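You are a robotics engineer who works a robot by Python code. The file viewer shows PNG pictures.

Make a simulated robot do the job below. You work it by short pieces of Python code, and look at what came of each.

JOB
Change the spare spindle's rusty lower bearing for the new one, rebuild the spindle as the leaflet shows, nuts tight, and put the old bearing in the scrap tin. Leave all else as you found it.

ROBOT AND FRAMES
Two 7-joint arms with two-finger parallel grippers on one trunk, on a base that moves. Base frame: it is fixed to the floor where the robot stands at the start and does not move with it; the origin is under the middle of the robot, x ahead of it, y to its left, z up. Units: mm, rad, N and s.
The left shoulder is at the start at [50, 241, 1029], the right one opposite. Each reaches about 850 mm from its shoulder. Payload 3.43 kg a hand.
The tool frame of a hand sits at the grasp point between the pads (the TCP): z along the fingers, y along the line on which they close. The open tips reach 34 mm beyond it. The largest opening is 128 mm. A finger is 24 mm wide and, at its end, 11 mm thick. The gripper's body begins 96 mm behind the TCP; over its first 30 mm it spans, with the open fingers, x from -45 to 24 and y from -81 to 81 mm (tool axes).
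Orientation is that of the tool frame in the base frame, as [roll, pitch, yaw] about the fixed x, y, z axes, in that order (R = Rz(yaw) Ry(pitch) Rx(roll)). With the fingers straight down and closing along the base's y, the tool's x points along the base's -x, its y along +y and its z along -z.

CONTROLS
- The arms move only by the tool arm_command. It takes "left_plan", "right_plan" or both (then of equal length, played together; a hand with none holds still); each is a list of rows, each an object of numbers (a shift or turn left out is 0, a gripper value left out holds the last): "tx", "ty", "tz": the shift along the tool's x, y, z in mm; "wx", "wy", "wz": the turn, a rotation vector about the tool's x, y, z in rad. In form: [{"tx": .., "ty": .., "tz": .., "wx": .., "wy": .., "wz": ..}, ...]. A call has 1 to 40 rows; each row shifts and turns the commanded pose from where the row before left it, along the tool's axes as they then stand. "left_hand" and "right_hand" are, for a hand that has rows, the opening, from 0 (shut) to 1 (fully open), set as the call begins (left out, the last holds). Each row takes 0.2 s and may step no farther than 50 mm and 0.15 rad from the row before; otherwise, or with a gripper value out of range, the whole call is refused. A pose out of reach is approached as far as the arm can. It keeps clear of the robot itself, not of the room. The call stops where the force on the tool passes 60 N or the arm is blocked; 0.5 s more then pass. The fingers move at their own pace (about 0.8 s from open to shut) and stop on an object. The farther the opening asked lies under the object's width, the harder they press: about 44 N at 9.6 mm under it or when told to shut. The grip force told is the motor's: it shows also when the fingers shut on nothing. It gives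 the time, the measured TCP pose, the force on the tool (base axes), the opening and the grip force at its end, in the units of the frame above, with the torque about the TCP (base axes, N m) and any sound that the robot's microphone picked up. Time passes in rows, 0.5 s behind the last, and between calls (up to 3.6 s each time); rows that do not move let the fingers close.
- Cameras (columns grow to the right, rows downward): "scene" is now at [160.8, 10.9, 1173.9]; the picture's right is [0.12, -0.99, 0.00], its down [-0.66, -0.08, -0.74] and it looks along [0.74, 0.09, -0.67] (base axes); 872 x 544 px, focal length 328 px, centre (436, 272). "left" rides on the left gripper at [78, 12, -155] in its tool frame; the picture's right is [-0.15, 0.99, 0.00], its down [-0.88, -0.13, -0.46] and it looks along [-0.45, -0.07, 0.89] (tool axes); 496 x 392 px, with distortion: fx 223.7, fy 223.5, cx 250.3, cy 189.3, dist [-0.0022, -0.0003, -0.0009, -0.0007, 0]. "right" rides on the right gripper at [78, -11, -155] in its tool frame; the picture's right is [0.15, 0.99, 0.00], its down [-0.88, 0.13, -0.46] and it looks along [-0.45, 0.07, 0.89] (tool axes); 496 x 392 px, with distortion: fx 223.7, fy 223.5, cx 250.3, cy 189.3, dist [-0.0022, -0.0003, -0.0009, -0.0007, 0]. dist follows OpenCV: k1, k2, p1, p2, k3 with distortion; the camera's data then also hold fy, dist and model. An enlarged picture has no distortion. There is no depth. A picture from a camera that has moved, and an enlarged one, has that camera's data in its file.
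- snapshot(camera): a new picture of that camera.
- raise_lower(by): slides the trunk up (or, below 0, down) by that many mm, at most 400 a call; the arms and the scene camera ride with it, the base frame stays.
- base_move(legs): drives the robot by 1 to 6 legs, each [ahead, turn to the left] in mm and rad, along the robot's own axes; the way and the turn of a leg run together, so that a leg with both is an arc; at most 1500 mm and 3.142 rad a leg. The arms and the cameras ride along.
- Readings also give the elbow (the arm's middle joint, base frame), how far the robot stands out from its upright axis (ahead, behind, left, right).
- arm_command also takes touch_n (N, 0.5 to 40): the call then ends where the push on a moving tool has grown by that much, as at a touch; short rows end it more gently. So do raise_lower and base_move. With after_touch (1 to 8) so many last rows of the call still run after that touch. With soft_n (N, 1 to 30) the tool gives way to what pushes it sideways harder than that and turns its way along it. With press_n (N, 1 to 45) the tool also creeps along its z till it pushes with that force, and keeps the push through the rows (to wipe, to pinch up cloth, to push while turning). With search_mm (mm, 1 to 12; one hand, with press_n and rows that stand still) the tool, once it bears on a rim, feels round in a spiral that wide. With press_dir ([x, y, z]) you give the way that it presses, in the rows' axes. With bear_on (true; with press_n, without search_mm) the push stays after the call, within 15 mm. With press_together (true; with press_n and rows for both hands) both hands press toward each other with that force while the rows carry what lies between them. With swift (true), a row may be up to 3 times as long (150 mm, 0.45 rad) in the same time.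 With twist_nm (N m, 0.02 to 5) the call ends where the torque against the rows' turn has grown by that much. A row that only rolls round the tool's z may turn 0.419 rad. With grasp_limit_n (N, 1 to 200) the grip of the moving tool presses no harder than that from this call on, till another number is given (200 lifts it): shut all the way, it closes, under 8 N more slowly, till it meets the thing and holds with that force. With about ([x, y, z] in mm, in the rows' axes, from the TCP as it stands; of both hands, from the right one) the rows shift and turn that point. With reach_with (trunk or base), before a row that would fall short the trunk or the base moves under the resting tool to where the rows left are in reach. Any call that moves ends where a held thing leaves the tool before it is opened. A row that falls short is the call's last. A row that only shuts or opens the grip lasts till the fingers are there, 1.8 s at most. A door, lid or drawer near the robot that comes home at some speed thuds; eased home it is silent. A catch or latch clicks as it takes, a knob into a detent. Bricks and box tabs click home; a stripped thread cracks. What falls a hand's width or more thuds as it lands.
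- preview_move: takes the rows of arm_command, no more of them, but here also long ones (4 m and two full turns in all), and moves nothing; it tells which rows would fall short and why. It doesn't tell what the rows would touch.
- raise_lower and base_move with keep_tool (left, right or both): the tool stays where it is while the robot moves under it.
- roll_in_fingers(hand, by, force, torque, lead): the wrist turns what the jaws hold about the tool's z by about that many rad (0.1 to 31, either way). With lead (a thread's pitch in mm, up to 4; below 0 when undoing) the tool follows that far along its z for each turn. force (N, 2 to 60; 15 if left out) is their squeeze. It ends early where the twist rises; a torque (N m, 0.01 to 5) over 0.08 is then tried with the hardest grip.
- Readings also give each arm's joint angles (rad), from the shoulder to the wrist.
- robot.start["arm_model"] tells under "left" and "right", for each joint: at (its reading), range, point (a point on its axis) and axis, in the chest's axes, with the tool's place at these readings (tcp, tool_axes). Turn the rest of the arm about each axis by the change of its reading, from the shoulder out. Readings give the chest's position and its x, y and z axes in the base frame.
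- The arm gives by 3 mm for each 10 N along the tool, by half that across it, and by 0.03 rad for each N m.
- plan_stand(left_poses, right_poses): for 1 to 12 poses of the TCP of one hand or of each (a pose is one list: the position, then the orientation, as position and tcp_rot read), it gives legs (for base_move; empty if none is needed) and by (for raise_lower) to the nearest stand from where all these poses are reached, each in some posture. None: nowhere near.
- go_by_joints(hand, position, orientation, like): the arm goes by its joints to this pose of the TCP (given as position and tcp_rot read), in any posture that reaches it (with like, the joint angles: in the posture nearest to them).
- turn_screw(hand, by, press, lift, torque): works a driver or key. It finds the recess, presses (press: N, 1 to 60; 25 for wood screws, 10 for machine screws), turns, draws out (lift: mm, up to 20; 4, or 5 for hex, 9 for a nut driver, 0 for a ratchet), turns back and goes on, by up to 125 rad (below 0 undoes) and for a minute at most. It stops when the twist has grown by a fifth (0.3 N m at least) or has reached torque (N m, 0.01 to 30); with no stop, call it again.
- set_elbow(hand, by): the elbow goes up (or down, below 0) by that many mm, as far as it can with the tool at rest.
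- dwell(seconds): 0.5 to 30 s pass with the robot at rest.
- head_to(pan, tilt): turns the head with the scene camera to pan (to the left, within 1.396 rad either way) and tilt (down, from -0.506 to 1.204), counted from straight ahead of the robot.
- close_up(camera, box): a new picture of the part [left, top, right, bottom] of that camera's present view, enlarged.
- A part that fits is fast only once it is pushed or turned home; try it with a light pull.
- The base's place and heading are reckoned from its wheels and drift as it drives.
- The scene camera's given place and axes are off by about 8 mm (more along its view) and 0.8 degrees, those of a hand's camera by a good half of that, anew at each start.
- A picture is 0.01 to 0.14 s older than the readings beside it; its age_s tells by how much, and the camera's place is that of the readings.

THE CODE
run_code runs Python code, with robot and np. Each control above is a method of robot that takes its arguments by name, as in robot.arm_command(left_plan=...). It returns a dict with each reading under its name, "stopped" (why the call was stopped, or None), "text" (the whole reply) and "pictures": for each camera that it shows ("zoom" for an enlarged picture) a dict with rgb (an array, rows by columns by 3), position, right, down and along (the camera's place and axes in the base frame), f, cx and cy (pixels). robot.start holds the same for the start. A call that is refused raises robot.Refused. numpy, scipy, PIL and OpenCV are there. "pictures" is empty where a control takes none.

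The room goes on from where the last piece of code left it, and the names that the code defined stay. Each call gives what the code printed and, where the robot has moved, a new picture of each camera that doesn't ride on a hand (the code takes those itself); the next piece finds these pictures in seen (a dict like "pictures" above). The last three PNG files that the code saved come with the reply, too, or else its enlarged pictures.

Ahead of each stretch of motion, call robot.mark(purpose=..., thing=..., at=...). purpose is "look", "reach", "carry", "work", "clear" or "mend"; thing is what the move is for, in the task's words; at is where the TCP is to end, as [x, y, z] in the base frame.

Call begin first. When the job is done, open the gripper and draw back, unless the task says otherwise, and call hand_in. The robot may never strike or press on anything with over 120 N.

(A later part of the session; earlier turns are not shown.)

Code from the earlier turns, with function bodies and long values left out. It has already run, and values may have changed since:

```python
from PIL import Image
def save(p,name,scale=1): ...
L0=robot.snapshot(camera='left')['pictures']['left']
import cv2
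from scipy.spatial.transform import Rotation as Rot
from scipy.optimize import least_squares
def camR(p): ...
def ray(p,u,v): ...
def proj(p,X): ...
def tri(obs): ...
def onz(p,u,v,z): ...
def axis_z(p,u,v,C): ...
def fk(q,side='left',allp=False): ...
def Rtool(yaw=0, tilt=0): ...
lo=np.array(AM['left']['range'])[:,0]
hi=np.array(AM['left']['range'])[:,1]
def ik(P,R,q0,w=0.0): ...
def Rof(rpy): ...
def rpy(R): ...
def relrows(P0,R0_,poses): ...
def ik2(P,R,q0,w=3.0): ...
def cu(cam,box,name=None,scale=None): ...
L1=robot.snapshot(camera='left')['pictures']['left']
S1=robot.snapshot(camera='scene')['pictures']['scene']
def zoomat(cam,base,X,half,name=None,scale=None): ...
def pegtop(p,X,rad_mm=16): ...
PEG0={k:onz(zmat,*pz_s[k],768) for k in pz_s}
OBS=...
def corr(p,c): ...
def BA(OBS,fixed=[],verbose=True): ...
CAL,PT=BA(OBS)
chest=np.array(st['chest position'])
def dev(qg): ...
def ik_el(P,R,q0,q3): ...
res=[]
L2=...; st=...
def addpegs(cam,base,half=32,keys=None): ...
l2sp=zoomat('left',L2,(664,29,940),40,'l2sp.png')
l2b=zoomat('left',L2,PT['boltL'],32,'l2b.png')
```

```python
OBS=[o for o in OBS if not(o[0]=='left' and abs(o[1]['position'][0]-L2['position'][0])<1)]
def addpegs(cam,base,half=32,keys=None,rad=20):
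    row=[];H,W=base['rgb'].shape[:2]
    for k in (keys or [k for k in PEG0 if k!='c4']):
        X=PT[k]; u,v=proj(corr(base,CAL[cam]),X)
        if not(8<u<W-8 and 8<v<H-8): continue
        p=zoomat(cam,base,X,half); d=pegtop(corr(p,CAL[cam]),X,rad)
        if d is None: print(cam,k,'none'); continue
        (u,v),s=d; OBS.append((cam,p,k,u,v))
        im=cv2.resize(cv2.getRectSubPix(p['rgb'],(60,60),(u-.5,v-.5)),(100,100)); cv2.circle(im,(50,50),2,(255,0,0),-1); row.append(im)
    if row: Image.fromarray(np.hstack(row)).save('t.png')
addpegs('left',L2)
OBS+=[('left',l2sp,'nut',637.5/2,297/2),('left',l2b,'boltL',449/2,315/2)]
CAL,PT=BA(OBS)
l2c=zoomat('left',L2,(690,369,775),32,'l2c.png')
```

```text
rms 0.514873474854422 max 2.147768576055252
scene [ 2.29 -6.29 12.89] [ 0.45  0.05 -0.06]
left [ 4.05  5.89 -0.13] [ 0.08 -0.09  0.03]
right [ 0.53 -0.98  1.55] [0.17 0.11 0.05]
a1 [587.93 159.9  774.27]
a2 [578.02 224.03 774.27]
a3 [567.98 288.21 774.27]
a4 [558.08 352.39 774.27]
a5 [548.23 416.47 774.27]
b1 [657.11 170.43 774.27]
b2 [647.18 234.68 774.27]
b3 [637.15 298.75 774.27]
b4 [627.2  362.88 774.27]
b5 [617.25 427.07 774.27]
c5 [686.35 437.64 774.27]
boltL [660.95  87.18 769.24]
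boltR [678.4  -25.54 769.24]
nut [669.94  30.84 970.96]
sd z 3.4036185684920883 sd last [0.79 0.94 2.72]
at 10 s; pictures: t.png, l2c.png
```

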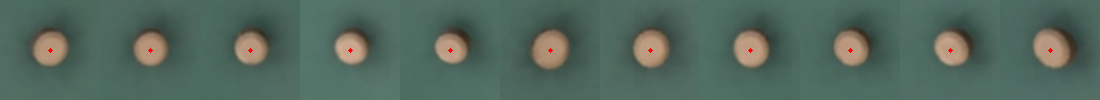

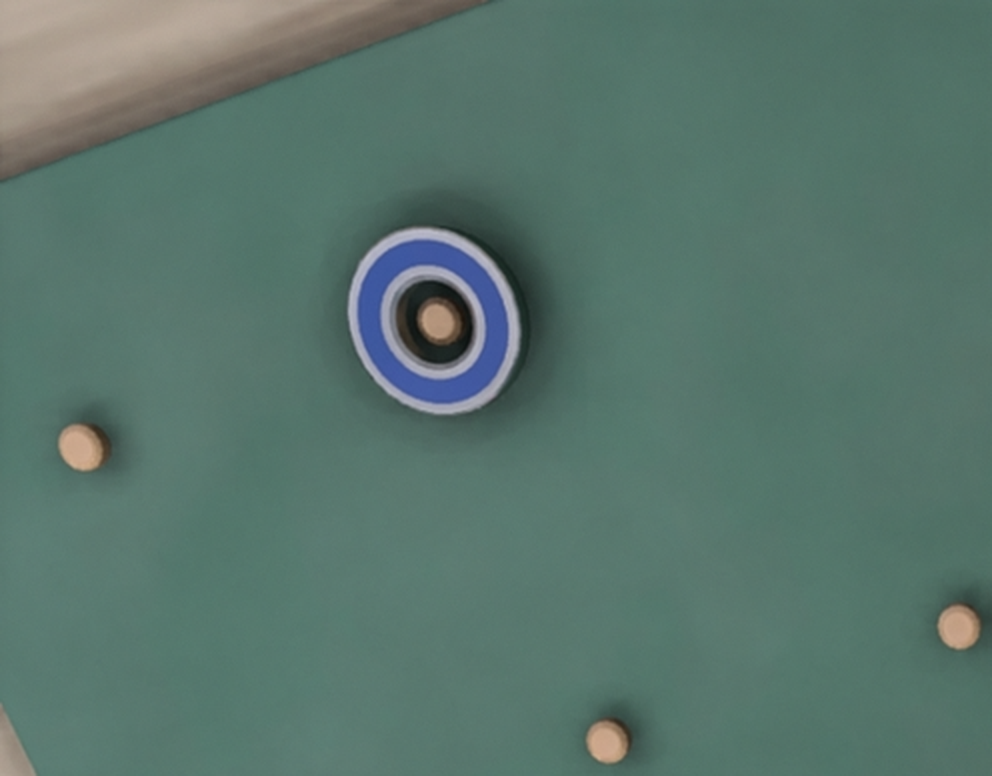

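```python
def toolpt(s,v): return np.array(s['left_position'])+Rof(s['left_tcp_rot'])@np.array(v,float)
def overlay(p,cam,polys,name,scale=2):
    q=corr(p,CAL[cam]); im=np.array(Image.fromarray(p['rgb']).resize((int(p['rgb'].shape[1]*scale),int(p['rgb'].shape[0]*scale)),Image.LANCZOS))
    cols=[(255,255,0),(0,255,0),(0,255,255),(255,0,255),(255,128,0)]
    for i,pl in enumerate(polys):
        uv=np.atleast_2d(proj(q,np.array(pl)))*scale-0.5
        if len(uv)>12:
            for a in uv: cv2.circle(im,tuple((a*8).astype(int)),9,cols[i%5],-1,cv2.LINE_AA,3)
        else: cv2.polylines(im,[(uv*8).astype(np.int32)],False,cols[i%5],1,cv2.LINE_AA,3)
    Image.fromarray(im).save(name); return im
S2=seen['scene']
def tipl(s,sg,w=None):
    w=(w or s['left_width'])/2
    return [toolpt(s,(x,sg*w,z)) for x,z in [(-12,0),(-12,34),(12,34),(12,0)]]
fa=zoomat('left',L2,toolpt(st,(0,64,25)),33); overlay(fa,'left',[tipl(st,1)],'fa.png')
fb=zoomat('left',L2,toolpt(st,(0,-64,25)),33); overlay(fb,'left',[tipl(st,-1)],'fb.png')
fs=zoomat('scene',S2,toolpt(st,(0,0,20)),55); overlay(fs,'scene',[tipl(st,1),tipl(st,-1)],'fs.png',1.5);
```

```text
at 10 s; pictures: fa.png, fb.png, fs.png
```

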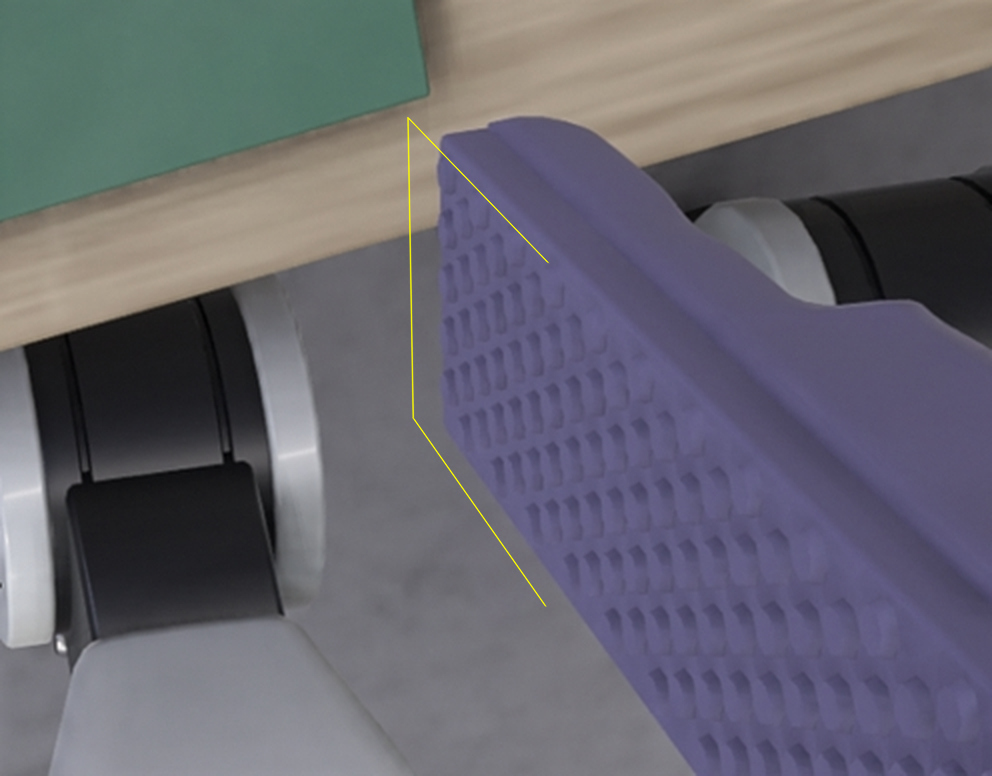

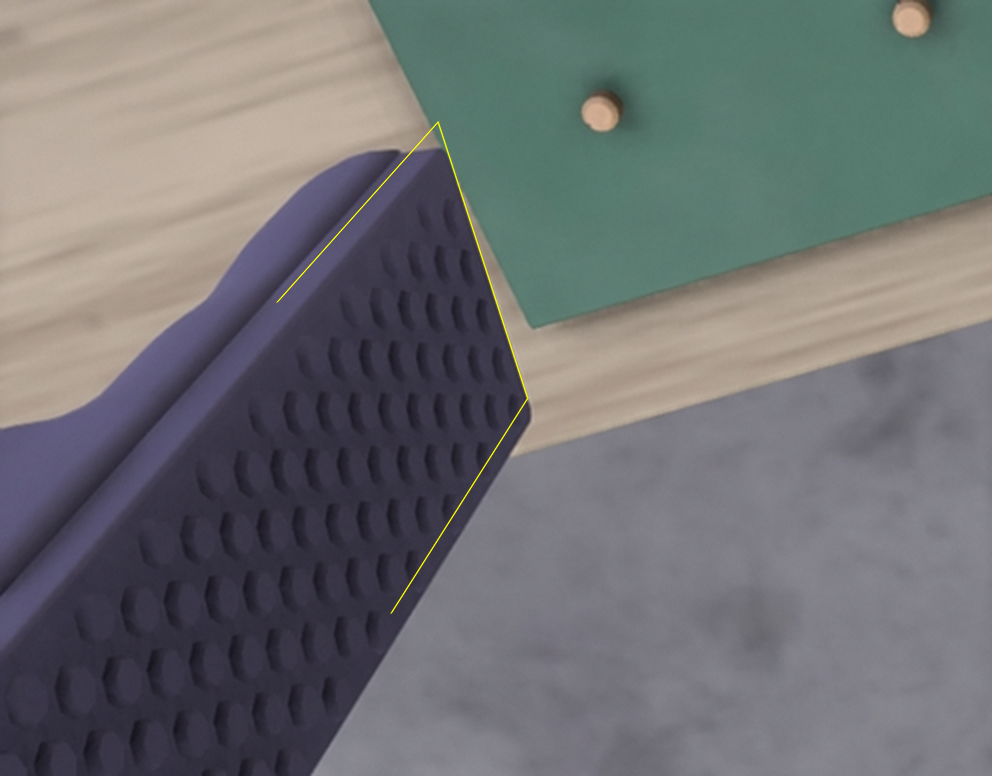

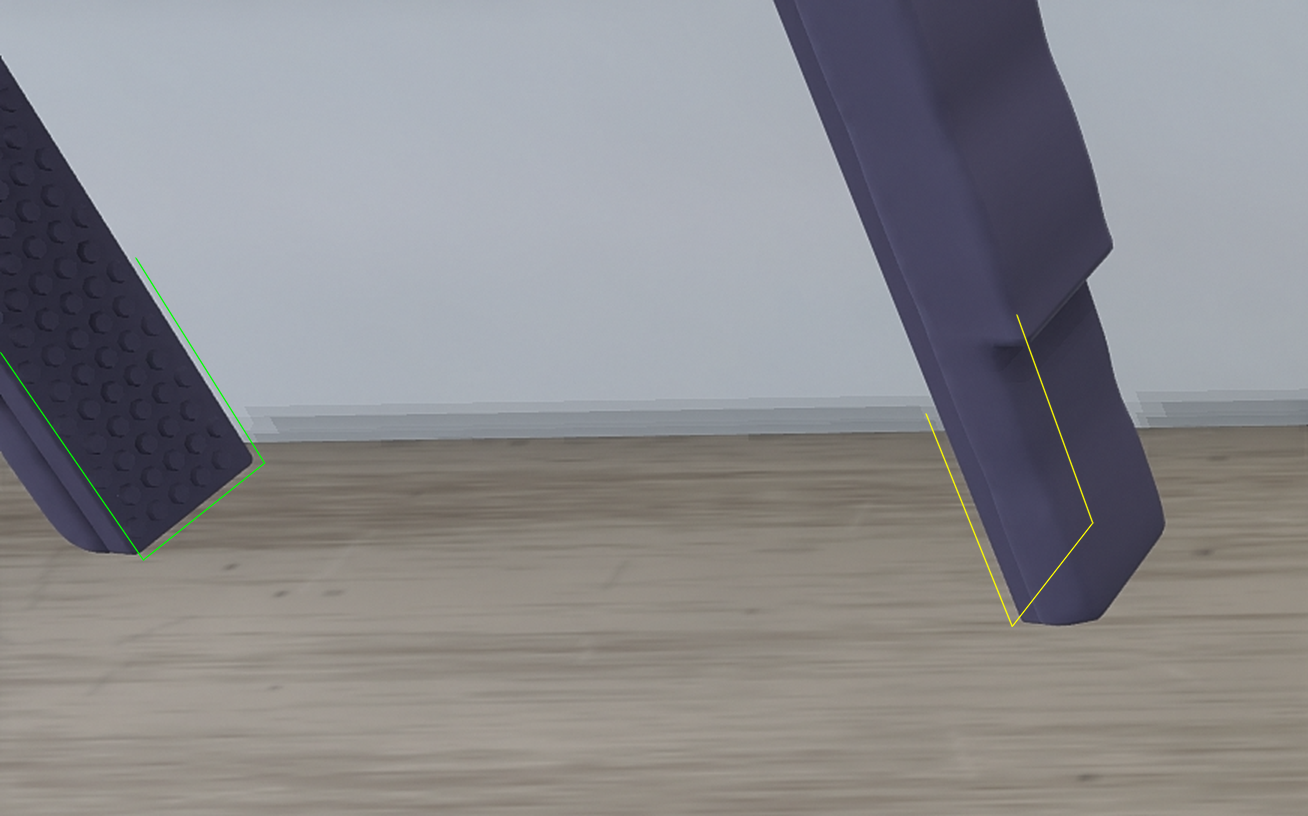

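```python
TIPS=[('left',fa,st,1,1,442/2,134/2),('left',fa,st,-1,1,445/2,428/2),('left',fb,st,1,-1,444/2,148/2),('left',fb,st,-1,-1,533/2,416/2),
      ('scene',fs,st,-1,-1,137/1.5,555/1.5),('scene',fs,st,1,-1,255/1.5,461/1.5),('scene',fs,st,-1,1,1021/1.5,621/1.5)]
def BA(OBS,fixed=[],verbose=True):
    pegs=sorted({o[2] for o in OBS if o[2] in PEG0}); others=sorted({o[2] for o in OBS if o[2] not in PEG0})
    cams=['scene','left','right']
    # per-pose nuisance shifts of the left camera (reading errors)
    keys=sorted({tuple(np.round(o[1]['position'])) for o in OBS if o[0]=='left'})
    x0=np.r_[np.zeros(18),774,np.concatenate([PEG0[k][:2] for k in pegs]),np.concatenate([tri([(p,u,v) for c,p,n,u,v in OBS if n==k])[0] for k in others]),np.zeros(6*len(keys)),11.7,0.7]
    nb=19+2*len(pegs)+3*len(others)
    def unpack(x):
        C={c:np.r_[x[6*i:6*i+3],x[6*i+3:6*i+6]/500] for i,c in enumerate(cams)}
        P={k:np.r_[x[19+2*i:21+2*i],x[18]] for i,k in enumerate(pegs)}
        b=19+2*len(pegs); P.update({k:x[b+3*i:b+3*i+3] for i,k in enumerate(others)}); return C,P
    def f(x):
        C,P=unpack(x); res=[]; N=x[nb:-2].reshape(-1,6)
        for c,p,n,u,v in OBS:
            cc=C[c]
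            if c=='left': e=N[keys.index(tuple(np.round(p['position'])))]; cc=cc+np.r_[e[:3],e[3:]/500]
            q=corr(p,cc); d=np.linalg.norm(P[n]-q['position'])
            res+=list((proj(q,P[n])-[u,v])*d/q['f']/(0.5 if c=='right' else 0.25))
        for c,p,s,sx,sy,u,v in TIPS:
            q=corr(p,C[c]); X=toolpt(s,(sx*x[-2],sy*(s['left_width']/2+x[-1]),34)); d=np.linalg.norm(X-q['position'])
            res+=list((proj(q,X)-[u,v])*d/q['f']/(0.2 if c=='left' else 0.5))
        for c,sp,sr in (('scene',6,0.009),('left',3,0.005),('right',3,0.005)): res+=list(C[c][:3]/sp)+list(C[c][3:]/sr)
        res+=list(N[:,:3].ravel()/0.3)+list(N[:,3:].ravel()/0.6)
        res+=[(P['boltL'][2]-P['boltR'][2])/0.1]+list(((P['boltL']+P['boltR'])/2-P['nut'])[:2]/0.6)
        for n,ax,val,s in fixed: res.append((P[n][ax]-val)/s)
        return np.array(res)
    s=least_squares(f,x0); C,P=unpack(s.x)
    cov=np.linalg.inv(s.jac.T@s.jac); sd=np.sqrt(np.diag(cov))
    if verbose:
        print('rms',np.sqrt(np.mean(s.fun**2)),'max',abs(s.fun).max(),'finger',s.x[-2:],'nuis',s.x[nb:-2].reshape(-1,6))
        for c in cams: print(c,C[c][:3],np.degrees(C[c][3:]))
        for k in P: print(k,P[k])
        print('sd z',sd[18],'sd last',sd[nb-3:nb])
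    return C,P
CAL,PT=BA(OBS)
```

```text
rms 0.5236588342251638 max 1.9340397235246718 finger [11.78  1.23] nuis [[ 0.17  0.09 -0.11 -0.31  0.44  0.06]
 [ 0.11  0.06  0.09  0.12  0.04 -0.07]]
scene [ 2.09 -5.27 11.6 ] [0.47 0.17 0.01]
left [ 2.33  4.21 -0.73] [-0.04 -0.03  0.21]
right [-0.24 -1.16  0.3 ] [0.22 0.06 0.16]
a1 [587.97 159.93 771.65]
a2 [578.16 224.4  771.65]
a3 [568.23 288.93 771.65]
a4 [558.44 353.45 771.65]
a5 [548.68 417.89 771.65]
b1 [657.55 170.38 771.65]
b2 [647.71 234.97 771.65]
b3 [637.79 299.38 771.65]
b4 [627.95 363.87 771.65]
b5 [618.1  428.41 771.65]
c5 [687.58 438.89 771.65]
boltL [661.21  86.68 766.66]
boltR [678.55 -26.73 766.66]
nut [670.53  30.06 969.11]
sd z 1.336419576656735 sd last [0.56 0.84 0.62]
at 10 s; pictures: none, as the robot has not moved
```

```python
from scipy.spatial.transform import Slerp
RT=Rtool(np.pi)
CMD=[np.array(st['left_position']),Rof(st['left_tcp_rot'])]
LOG=[]
def show(r):
    R=Rof(r['left_tcp_rot'])
    print('t',r['time'],'pos',np.array(r['left_position']),'cmd',CMD[0],'rot err mrad',1000*Rot.from_matrix(R@CMD[1].T).as_rotvec(),'F',r['left_force'],'T',r['left_ft_torque'],'w',r['left_width'],'ff',r['left_finger_force'],'stop',r['stopped'])
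    known=('time','left_','right_','trunk','robot x','stands','chest','head')
    ex=[l for l in r['text'].split('\n') if not l.startswith(known)]
    if ex: print('   ',ex)
def path(P0,wps,blend):
    pts=[np.array(P0,float)]+[np.array(w,float) for w in wps]; out=[pts[0]]
    for i in range(1,len(pts)-1):
        a,b,c=pts[i-1],pts[i],pts[i+1]; bl=blend[i-1] if hasattr(blend,'__len__') else blend
        d1=min(bl,np.linalg.norm(b-a)*(0.999 if i==1 else 0.5)); d2=min(bl,np.linalg.norm(c-b)*(0.999 if i==len(pts)-2 else 0.5))
        p=b+(a-b)/np.linalg.norm(a-b)*d1; q=b+(c-b)/np.linalg.norm(c-b)*d2
        out+=[(1-t)**2*p+2*t*(1-t)*b+t*t*q for t in np.linspace(0,1,12)]
    out.append(pts[-1]); out=np.array(out); s=np.r_[0,np.cumsum(np.linalg.norm(np.diff(out,axis=0),axis=1))]
    return out,s
def plan(wps,R=None,v=40,acc=12,blend=30,rot=(0,1),slow=None):
    R=CMD[1] if R is None else R
    pts,s=path(CMD[0],wps,blend); L=s[-1]; ang=Rot.from_matrix(CMD[1].T@R).magnitude()
    ss=np.linspace(0,L,400); vv=np.minimum(v,np.sqrt(2*acc*np.minimum(ss,L-ss)+4))
    if slow:
        for a,b,vs in slow:
            a=a if a>=0 else L+a; b=b if b>0 else L+b
            d=np.maximum(np.maximum(a-ss,ss-b),0); vv=np.minimum(vv,np.sqrt(vs*vs+2*acc*d))
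    if ang>0.02 and L>1:
        inr=(ss>=rot[0]*L-40)&(ss<=rot[1]*L+40); vv=np.where(inr,np.minimum(vv,0.085*L*(rot[1]-rot[0])/ang),vv)
    T=np.r_[0,np.cumsum(np.diff(ss)/((vv[1:]+vv[:-1])/2))]; n=max(1,int(np.ceil(T[-1])),int(np.ceil(ang/0.09)))
    sk=np.interp(np.linspace(0,T[-1],n+1)[1:],T,ss) if L>1e-6 else np.zeros(n)
    sl=Slerp([0,1],Rot.from_matrix([CMD[1],R])); poses=[]
    for i,x in enumerate(sk):
        u=np.clip(((x/L if L>1 else (i+1)/n)-rot[0])/(rot[1]-rot[0]),0,1); u=u*u*(3-2*u)
        poses.append((np.array([np.interp(x,s,pts[:,j]) for j in range(3)]),sl(u).as_matrix()))
    return poses
def run(poses,hand=None,still=0,quiet=False,**kw):
    global st
    rows=relrows(CMD[0],CMD[1],poses)+[dict(tx=0.)]*still
    if hand is not None: kw['left_hand']=float(np.clip(hand/128,0,1))
    r=robot.arm_command(left_plan=rows,**kw); st=r
    if poses: CMD[0],CMD[1]=poses[-1][0].copy(),poses[-1][1].copy()
    if r['stopped'] or 'press_n' in kw or 'soft_n' in kw: sync(r)
    LOG.append({k:v for k,v in r.items() if k!='pictures'})
    if not quiet: show(r)
    return r
def sync(r): CMD[0],CMD[1]=np.array(r['left_position']),Rof(r['left_tcp_rot'])
def move(wps,R=None,hand=None,v=40,acc=12,blend=30,rot=(0,1),slow=None,still=0,**kw):
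    return run(plan(wps,R,v,acc,blend,rot,slow),hand,still,**kw)
def snap():
    global Lp,Sp
    Lp=robot.snapshot(camera='left')['pictures']['left']; Sp=robot.snapshot(camera='scene')['pictures']['scene']
def circ(C,r,n=48): a=np.linspace(0,2*np.pi,n,endpoint=False); return np.array(C)+r*np.c_[np.cos(a),np.sin(a),0*a]
ps=plan([(670.4,30.2,1085),(670.4,30.2,1025)],RT,blend=60)
print(len(ps),robot.preview_move(left_plan=relrows(*CMD,ps))['text'])
robot.mark(purpose='reach',thing='red top nut',at=[670.4,30.2,990])
r=run(ps,hand=48,still=1); print(r['left_joint angles'],r['chest position'],r['pictures'].keys())
snap(); N=PT['nut']
a=zoomat('left',Lp,N,40); overlay(a,'left',[circ(N,15),tipl(st,1),tipl(st,-1)],'a.png')
b=zoomat('scene',Sp,N+[0,0,0],45); overlay(b,'scene',[circ(N,15),tipl(st,1),tipl(st,-1)],'b.png',1.5);
```

```text
10 every row is in reach
t 12.2 pos [ 669.7   27.  1025.1] cmd [ 670.4   30.2 1025. ] rot err mrad [-0.6  2.   4. ] F [-0.9, 0.5, -0.7] T [-0.01, 0.0, 0.03] w 48.1 ff 0.1 stop None
    ["left joints allow a turn about the tool's z of: [4.189, -2.269]"]
[2.023, 0.239, -1.768, 1.449, -1.124, 1.548, 1.162] [207.0, -0.8, 1129.9] dict_keys([])
at 12 s; pictures: scene, a.png, b.png
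```

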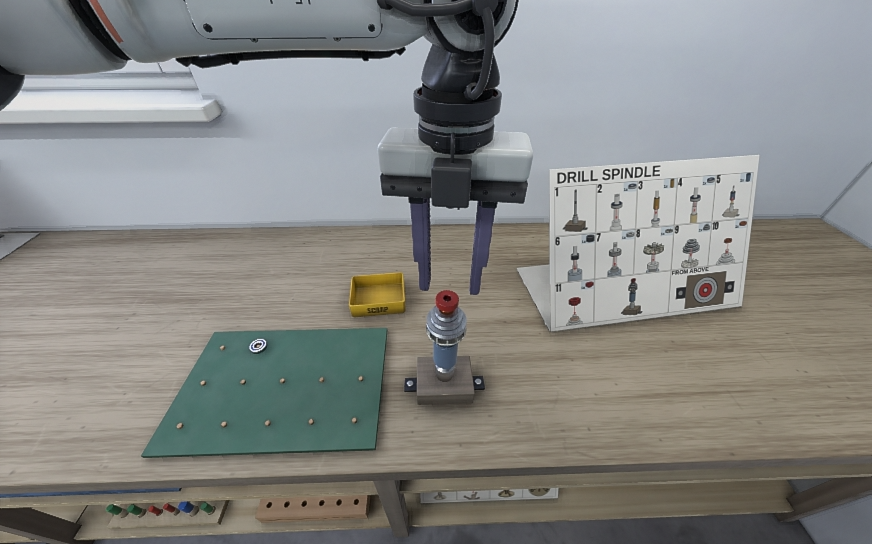

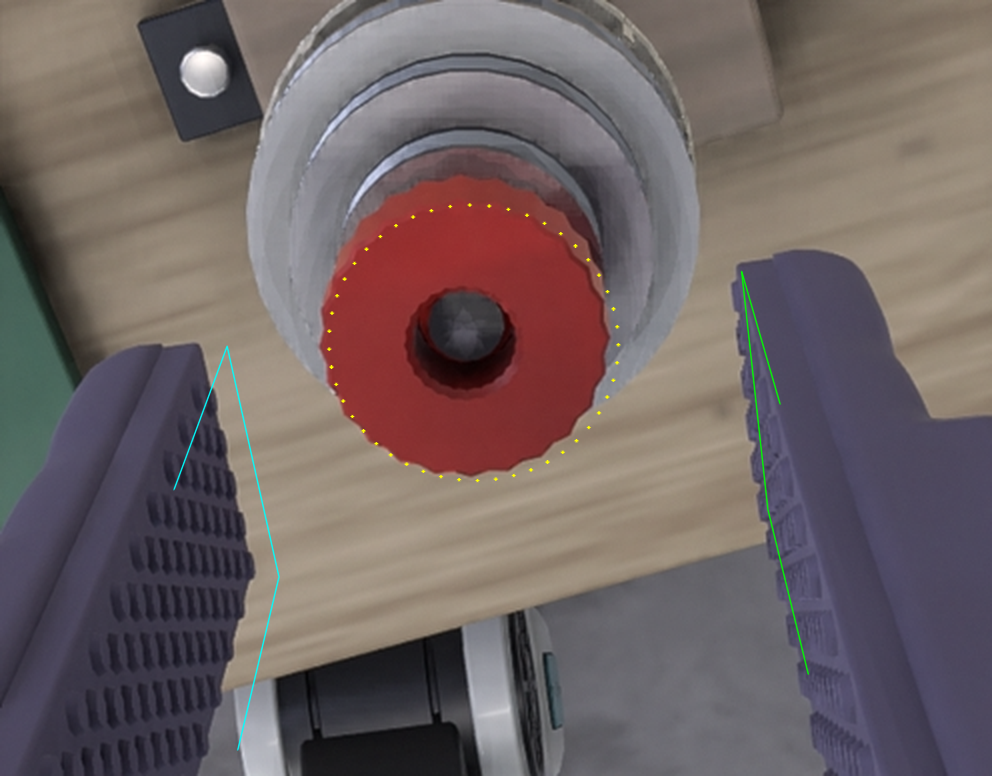

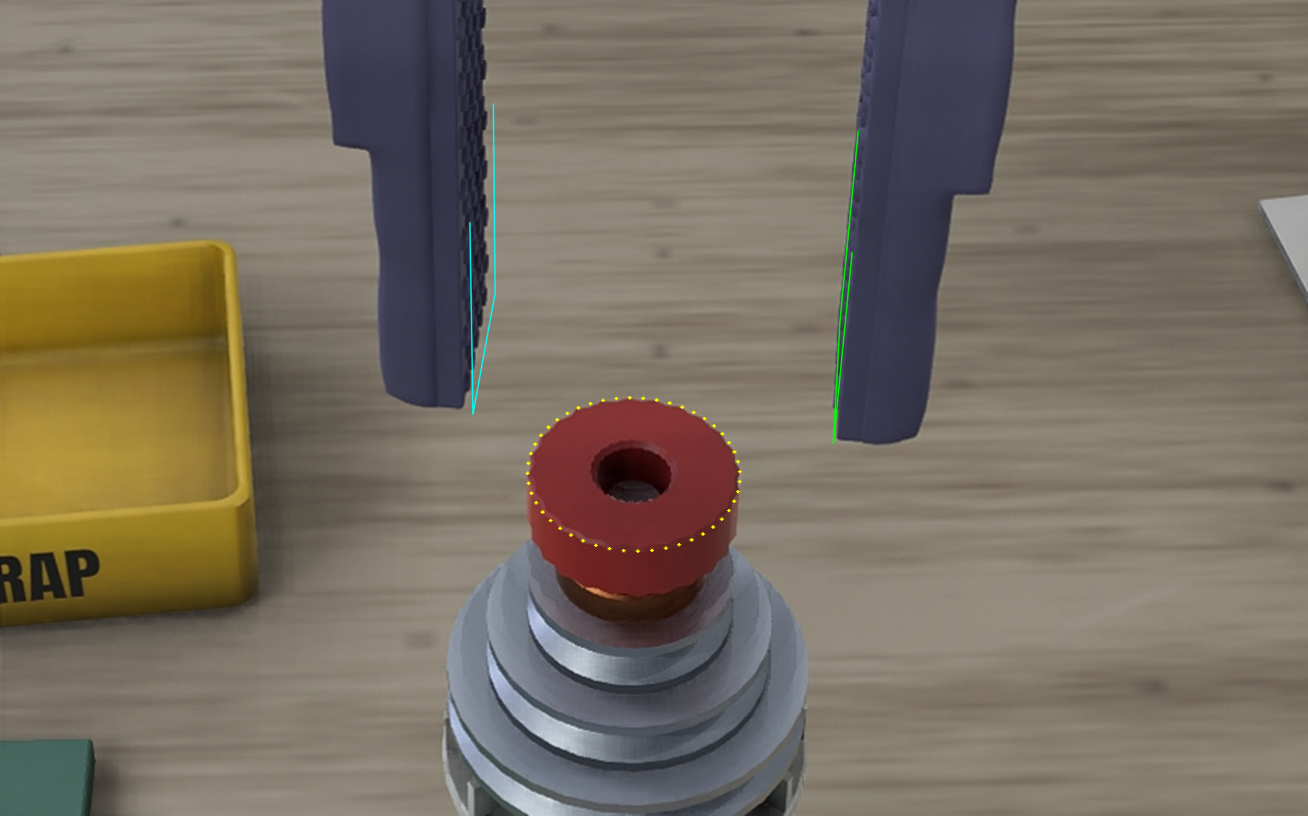

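```python
r=robot.snapshot(camera='left'); print(r['text']); print(r.keys())
print(Lp['position'],L2['position'],fa['position'])
```

```text
taken
dict_keys(['stopped', 'text', 'taken', 'pictures'])
[ 748.2   15.5 1180.6] [ 708.1  250.1 1254.9] [ 708.1  250.1 1254.9]
at 12 s; pictures: none, as the robot has not moved
```

```python
Rs=Rof(robot.start['left_tcp_rot']); TC=Rs.T@(L0['position']-np.array(robot.start['left_position'])); RC=Rs.T@camR(L0); print(TC,RC)
def toolof(p): R=camR(p)@RC.T; return np.array(p['position'])-R@TC,R
for p in (L1,L2,Lp):
    P,R=toolof(p); print(P,np.array(rpy(R))*1000)
print(TIPS[0][2]['left_position'],TIPS[0][2]['left_tcp_rot'],st['left_position'],st['left_tcp_rot'])
print(S1['position'],S2['position'],fs['position'],Sp['position'],S1['along'],Sp['along']*1000)
```

```text
[  78.15   11.95 -155.23] [[-0.14 -0.88 -0.45]
 [ 0.99 -0.13 -0.06]
 [-0.   -0.46  0.89]]
[ 593.23  209.73 1207.87] [-3140.26    -2.79 -3140.49]
[ 630.05  261.8  1099.6 ] [3139.95   -0.63    0.01]
[ 670.28   27.62 1025.27] [-3139.74    -1.58     1.61]
[630.8, 262.5, 1100.4] [3.139, 0.002, 0.002] [669.7, 27.0, 1025.1] [3.141, 0.002, 0.004]
[ 367.9   11.1 1274. ] [ 367.7   11.3 1274.3] [ 367.7   11.3 1274.3] [ 367.7   11.1 1274.4] [ 0.74  0.09 -0.67] [ 738.4   89.7 -668.3]
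at 12 s; pictures: none, as the robot has not moved
```

```python
def fake(p,w): P,R=toolof(p); return {'left_position':P,'left_tcp_rot':rpy(R),'left_width':w}
sA=fake(L2,127.9); sB=fake(Lp,48.1)
sA2={'left_position':[630.4,262.1,1100.0],'left_tcp_rot':[3.14,0,0.001],'left_width':127.9}
sB2={'left_position':[669.9,27.4,1025.0],'left_tcp_rot':[3.1416,0,0.002],'left_width':48.1}
TIPS=[(c,p,sA if c=='left' else sA2,sx,sy,u,v) for c,p,s,sx,sy,u,v in TIPS]
TIPS+=[('left',a,sB,1,-1,197/2,345/2),('left',a,sB,1,1,740/2,264/2),('scene',b,sB2,-1,-1,463/1.5,407/1.5),('scene',b,sB2,-1,1,838/1.5,439/1.5)]
OBS+=[('left',a,'nut',464/2,340/2),('left',a,'boltL',205/2,72/2),('scene',b,'nut',633.5/1.5,472/1.5)]
addpegs('left',Lp,keys=['b1','b2','a1','a2'],rad=10)
CAL,PT=BA(OBS)
def tool_obs(p,u,v):
    o,d=ray(corr(p,CAL['left']),u,v); P,R=toolof(p); return R.T@(o-P),R.T@d
N=PT['nut']; P,R=toolof(Lp); print('nut in tool',R.T@(N-P))
overlay(a,'left',[circ(N,15),tipl(sB,1,50.4),tipl(sB,-1,50.4)],'a.png');
```

```text
rms 0.5043778339492314 max 2.0192360478494966 finger [11.74  1.18] nuis [[ 0.07  0.09 -0.16 -0.29  0.1  -0.17]
 [-0.03 -0.09 -0.06  0.44 -0.29 -0.39]
 [ 0.06  0.16  0.12 -0.35  0.38  0.05]]
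scene [ 1.82 -4.46 12.12] [0.51 0.21 0.03]
left [3.14 4.41 0.33] [-0.01 -0.06  0.24]
right [ 0.14 -1.61  1.02] [0.2  0.03 0.18]
a1 [588.17 159.95 771.26]
a2 [578.36 224.37 771.26]
a3 [568.49 288.83 771.26]
a4 [558.73 353.3  771.26]
a5 [549.   417.67 771.26]
b1 [657.71 170.36 771.26]
b2 [647.88 234.9  771.26]
b3 [637.99 299.25 771.26]
b4 [628.18 363.68 771.26]
b5 [618.37 428.16 771.26]
c5 [687.8  438.62 771.26]
boltL [661.36  86.68 766.11]
boltR [678.65 -26.66 766.11]
nut [670.45  30.15 968.58]
sd z 0.817016318591211 sd last [0.32 0.28 0.4 ]
nut in tool [ 0.08 -2.42 56.7 ]
at 12 s; pictures: t.png, a.png
```

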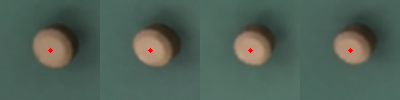

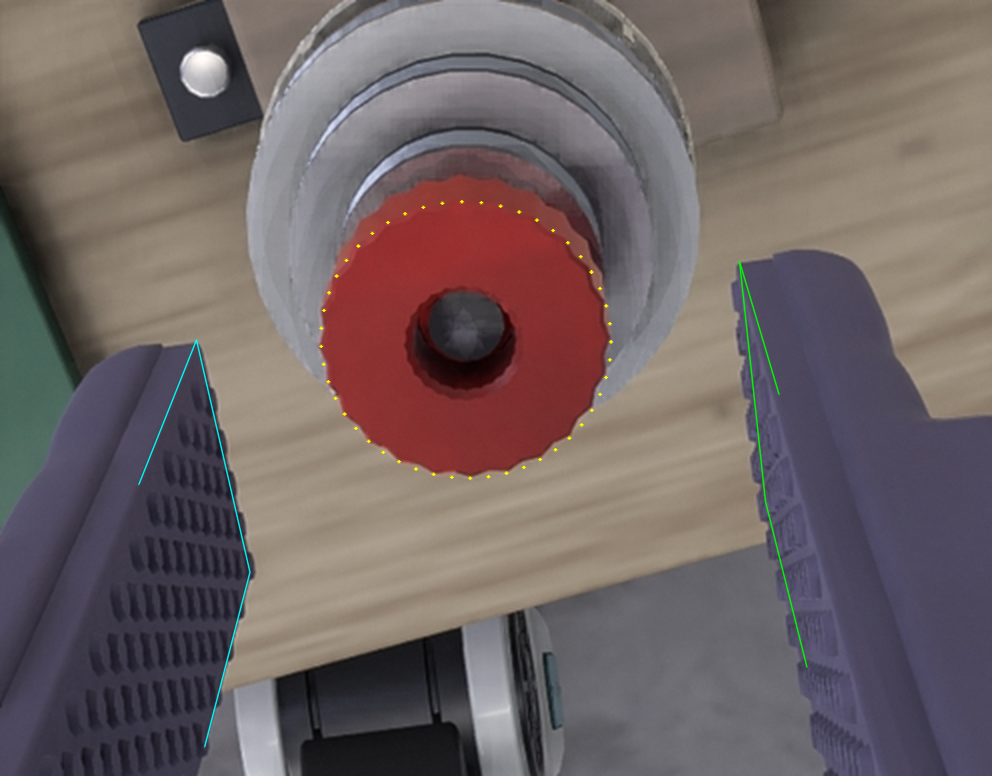

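```python
Ra=Rof([3.139,0.002,0.002]); Pa=np.array([630.8,262.5,1100.4])
CMD[0]=np.array([630,260,1100.])+RT@(Ra.T@(CMD[0]-Pa)); CMD[1]=RT@Ra.T@CMD[1]; print(CMD[0])
AX=np.array([670.3,30.15])
def at(z,xy=None): return np.r_[AX if xy is None else xy,z]
r=move([at(991.3)],RT,v=20,still=1)
snap(); a=zoomat('left',Lp,N,40); overlay(a,'left',[circ(N,15)],'a.png')
o,d=tool_obs(a,*proj(corr(a,CAL['left']),N)); P,R=toolof(Lp); print('nut in tool (model)',R.T@(N-P))
```

```text
[ 669.29   27.82 1024.08]
t 13.1 pos [670.3  29.9 991.2] cmd [670.3   30.15 991.3 ] rot err mrad [-0.6  2.   4. ] F [0.0, 0.8, 0.6] T [0.0, -0.01, 0.0] w 48.1 ff 0.0 stop None
    ["left joints allow a turn about the tool's z of: [4.189, -2.269]"]
nut in tool (model) [-0.22  1.36 21.89]
at 13 s; pictures: scene, a.png
```

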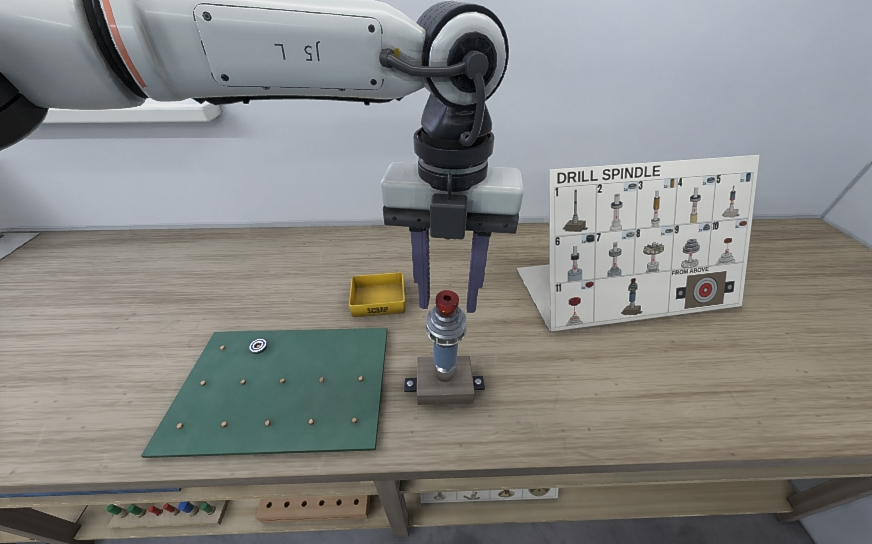

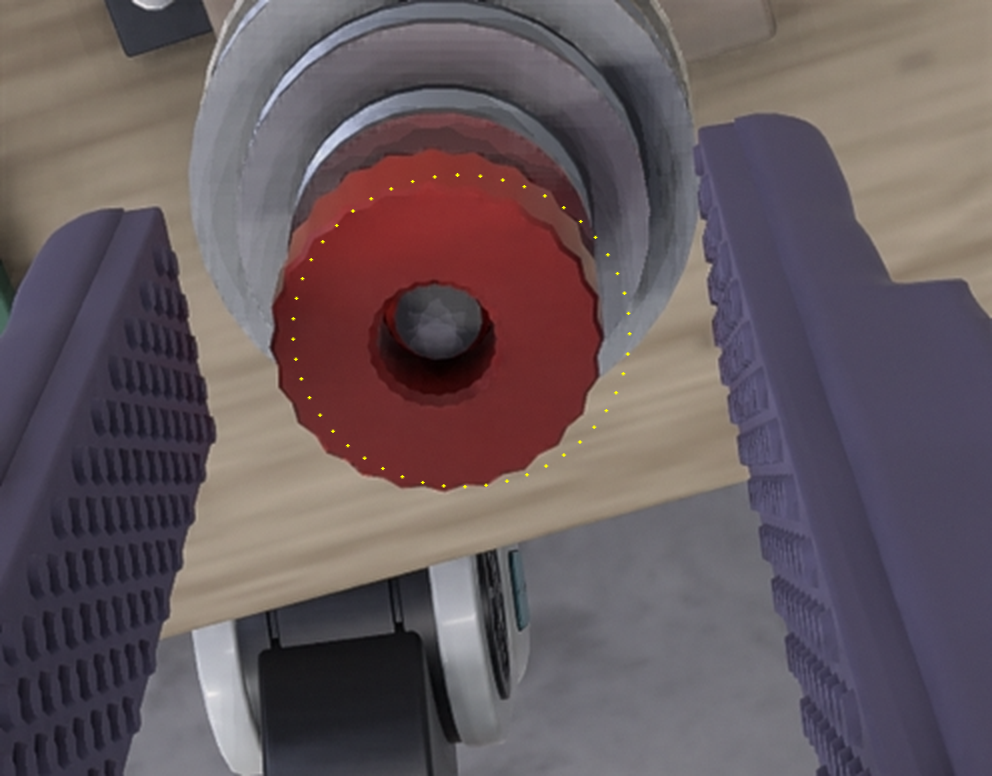

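```python
from scipy.ndimage import map_coordinates
def intool(p):
    q=dict(p); q['position']=TC.copy(); q['right'],q['down'],q['along']=RC.T; return corr(q,CAL['left'])
def cpts(C,r,a,n):
    n=np.array(n,float); n/=np.linalg.norm(n); e1=np.array([1.,0,0])-n*n[0]; e1/=np.linalg.norm(e1); e2=np.cross(n,e1)
    return np.array(C)+r*(np.outer(np.cos(a),e1)+np.outer(np.sin(a),e2))
def onplane(q,u,v,z): return onz(q,u,v,z)
def fitcirc(q,C,r,arcs=((0,360),),free='xy',n=(0,0,1),win=(8,4,3),name=None,scale=2,sig=1.0,sign=0):
    im=cv2.GaussianBlur(q['rgb'].astype(np.float32),(0,0),sig)
    a=np.radians(np.concatenate([np.arange(s,e,3.) for s,e in arcs])); x=np.r_[np.array(C,float),r]; idx=['xyzr'.index(c) for c in free]
    for w in win:
        uv=proj(q,cpts(x[:3],x[3],a,n)); uv2=proj(q,cpts(x[:3],x[3],a+1e-3,n)); t=uv2-uv; t/=np.linalg.norm(t,axis=1)[:,None]; nr=np.c_[t[:,1],-t[:,0]]
        c0=proj(q,x[:3]); nr*=np.sign(((uv-c0)*nr).sum(1))[:,None]
        s=np.arange(-w,w+.01,.25); X=uv[:,None,:]+nr[:,None,:]*s[None,:,None]-0.5
        pr=np.stack([map_coordinates(im[...,c],[X[...,1],X[...,0]],order=3,mode='nearest') for c in range(3)],-1)
        gr=np.gradient(pr,axis=1); g=np.linalg.norm(gr,axis=2) if sign==0 else sign*gr.sum(2)
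        k=g.argmax(1); ok=(k>0)&(k<len(s)-1)&(g.max(1)>0.35); E=uv+nr*s[k][:,None]
        def f(y):
            z=x.copy(); z[idx]=y; return ((proj(q,cpts(z[:3],z[3],a[ok],n))-E[ok])*nr[ok]).sum(1)
        so=least_squares(f,x[idx],loss='cauchy',f_scale=0.6); x[idx]=so.x
    if name:
        I=np.array(Image.fromarray(q['rgb']).resize((int(q['rgb'].shape[1]*scale),int(q['rgb'].shape[0]*scale)),Image.LANCZOS))
        for e in E[ok]: cv2.circle(I,tuple(((e*scale-.5)*8).astype(int)),8,(0,255,0),-1,cv2.LINE_AA,3)
        for e in proj(q,cpts(x[:3],x[3],np.radians(np.arange(0,360,7.5)),n)): cv2.circle(I,tuple(((e*scale-.5)*8).astype(int)),9,(255,255,0),-1,cv2.LINE_AA,3)
        Image.fromarray(I).save(name)
    return x,float(np.median(abs(so.fun))),int(ok.sum())
qa=intool(a); c=onz(qa,437.5/2,340/2,22.7); print(c)
print(fitcirc(qa,c,14.8,arcs=((70,290),),free='xyr',name='a.png'))
print(fitcirc(qa,c,5.8,arcs=((0,360),),free='xyr',win=(3,2,2)))
print(toolof(Lp)[0],toolof(robot.snapshot(camera='left')['pictures']['left'])[0])
```

```text
[-0.57 -0.87 22.7 ]
(array([-0.77, -0.96, 22.7 , 14.76]), 0.6813459768034698, 74)
(array([-0.45, -1.26, 22.7 ,  5.55]), 0.3802908898911861, 93)
[670.63  31.51 990.47] [670.63  31.51 990.47]
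at 13 s; pictures: a.png
```

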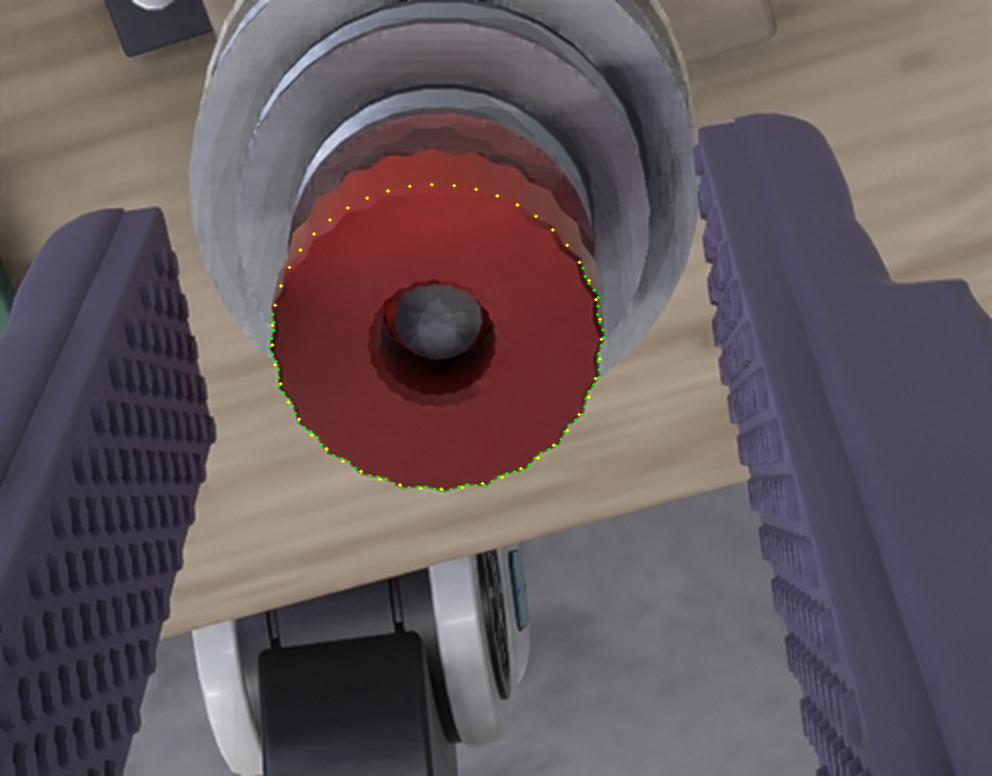

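```python
AX=np.array([669.7,31.0])
r=move([at(991.3)],RT,hand=0,still=5,grasp_limit_n=20)
snap(); a=zoomat('left',Lp,N,40); qa=intool(a)
print(fitcirc(qa,[0,0,22.7],14.8,arcs=((110,250),),free='xy',name='a.png'))
b0=zoomat('scene',Sp,N,45,'b0.png')
```

```text
t 14.8 pos [670.   30.8 993.5] cmd [669.7  31.  991.3] rot err mrad [-0.6  2.   4. ] F [0.2, 0.0, -0.8] T [0.05, -0.01, 0.01] w 29.0 ff 16.7 stop None
    ["left joints allow a turn about the tool's z of: [4.189, -2.269]"]
(array([ 0.01,  0.03, 22.7 , 14.8 ]), 0.7391096679250219, 47)
at 15 s; pictures: scene, a.png, b0.png
```

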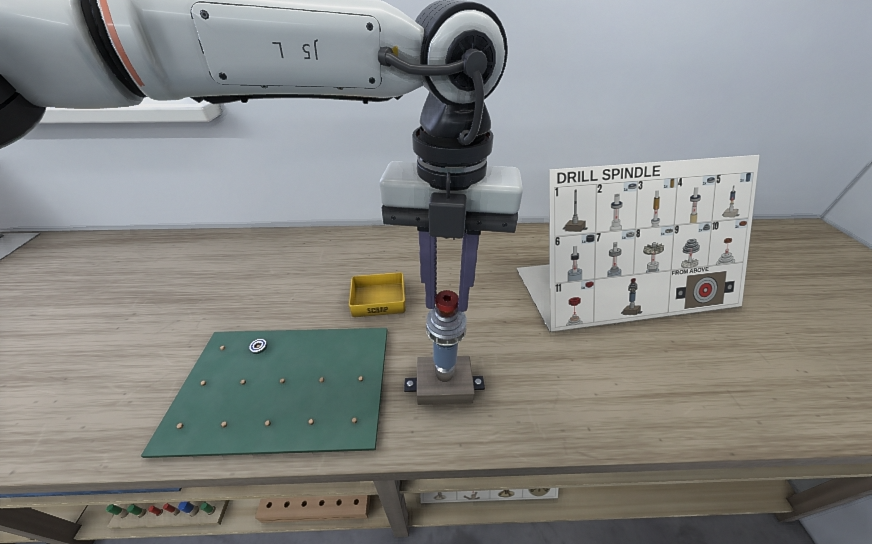

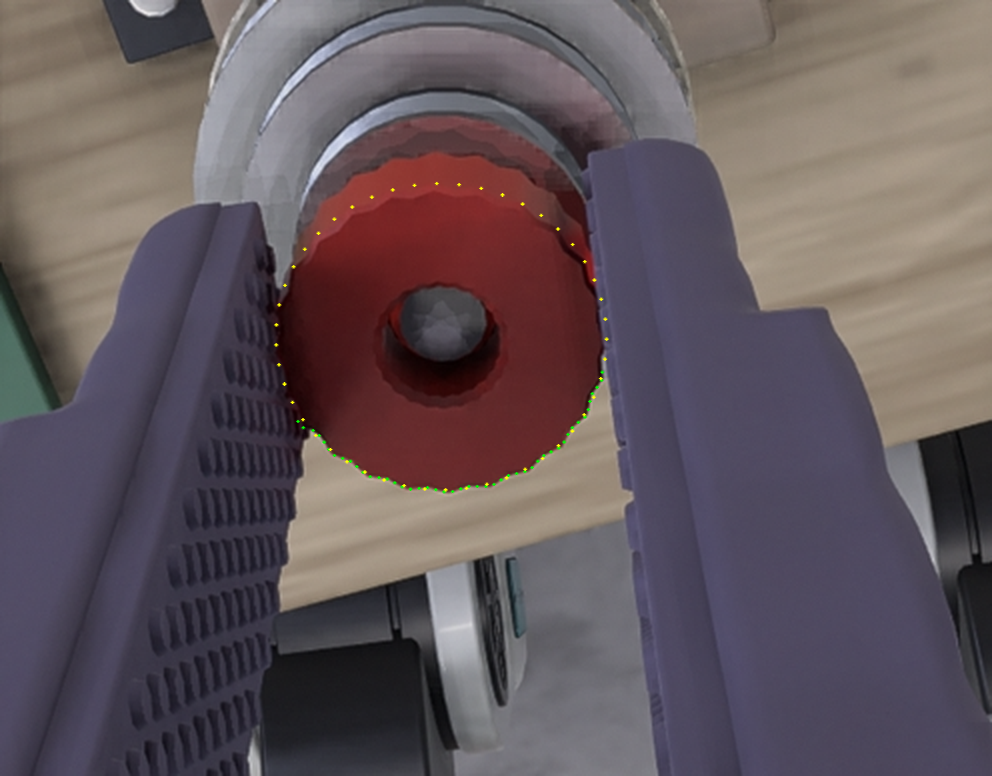

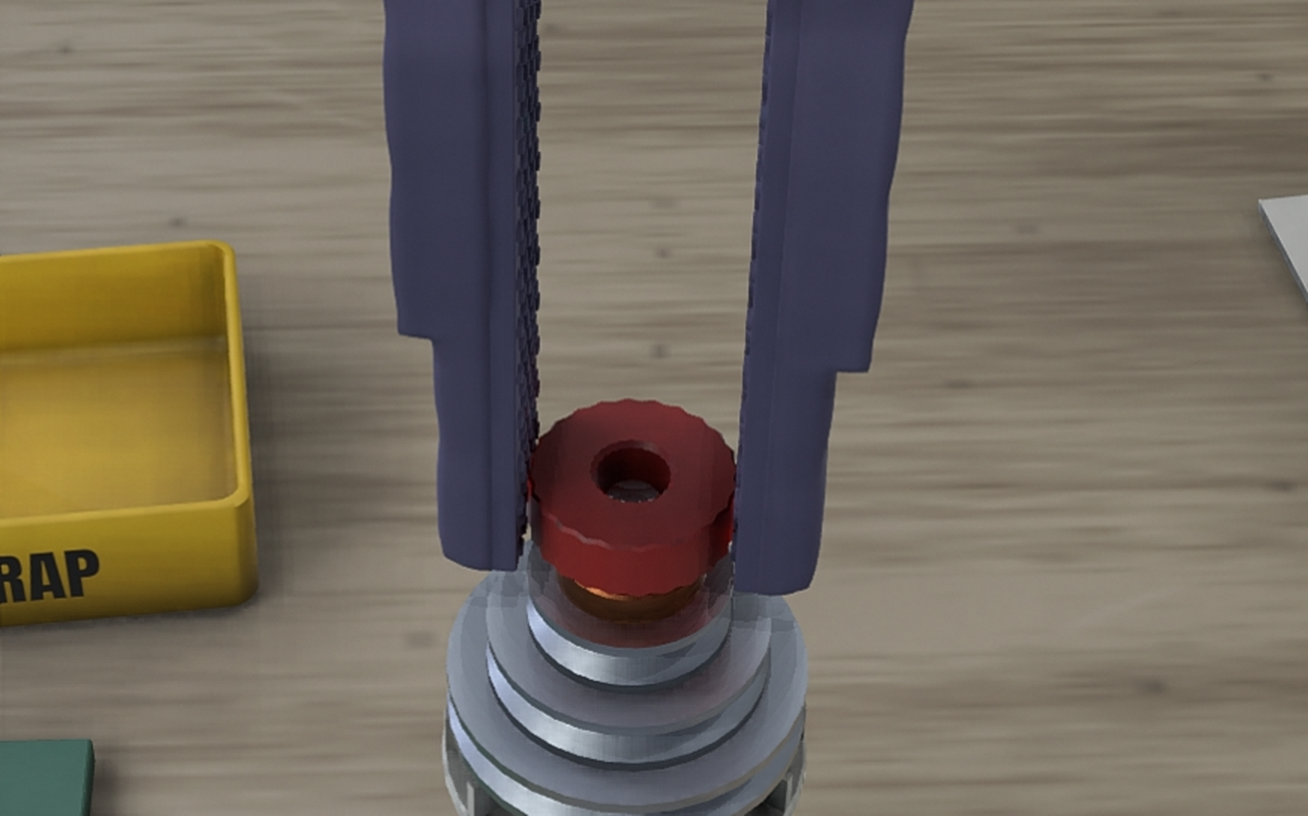

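```python
robot.mark(purpose='work',thing='red top nut',at=[669.7,31,993])
r=robot.roll_in_fingers(hand='left',by=-6.28,force=20,torque=1.2,lead=-1.5); st=r
print(r['text'])
snap(); a=zoomat('left',Lp,N,40,'a.png'); b1=zoomat('scene',Sp,N,45,'b1.png')
```

```text
time: 47.7
left_position: [669.6, 30.8, 993.4]
left_tcp_rot: [3.137, 0.004, 0.002]
left_force: [-0.2, 1.5, 0.6]
left_mean force: [-0.19, 0.17, -0.06]
left_ft_torque: [0.0, 0.0, 0.01]
left_width: 44.8
left_finger_force: 0.1
left_joint angles: [1.925, 0.265, -1.721, 1.491, -1.222, 1.546, 1.197]
left_elbow: [543.9, 303.2, 1229.3]
right_position: [504.4, -67.1, 1304.2]
right_tcp_rot: [3.141, -0.001, -3.141]
right_force: [0.8, 0.1, -0.2]
right_mean force: [-0.02, 0.2, 0.13]
right_ft_torque: [0.02, 0.03, 0.01]
right_width: 127.9
right_finger_force: 0.1
right_joint angles: [2.67, 0.284, -1.681, 1.292, -0.559, 2.011, -1.95]
right_elbow: [394.4, -308.0, 1399.1]
trunk travel left (down, up): [-299.0, 102.0]
robot x, y, heading: [205.6, 4.6, 0.001]
stands out: [564.0, 280.0, 365.0, 374.0]
chest position: [206.8, 0.0, 1128.7]
chest axes: [[1.0, 0.0009, 0.0], [-0.0009, 1.0, 0.0], [0.0, 0.0, 1.0]]
head pan, tilt: [0.12, 0.731]
fingers rolled: -6.283
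strokes: 4
at 48 s; pictures: scene, a.png, b1.png
```

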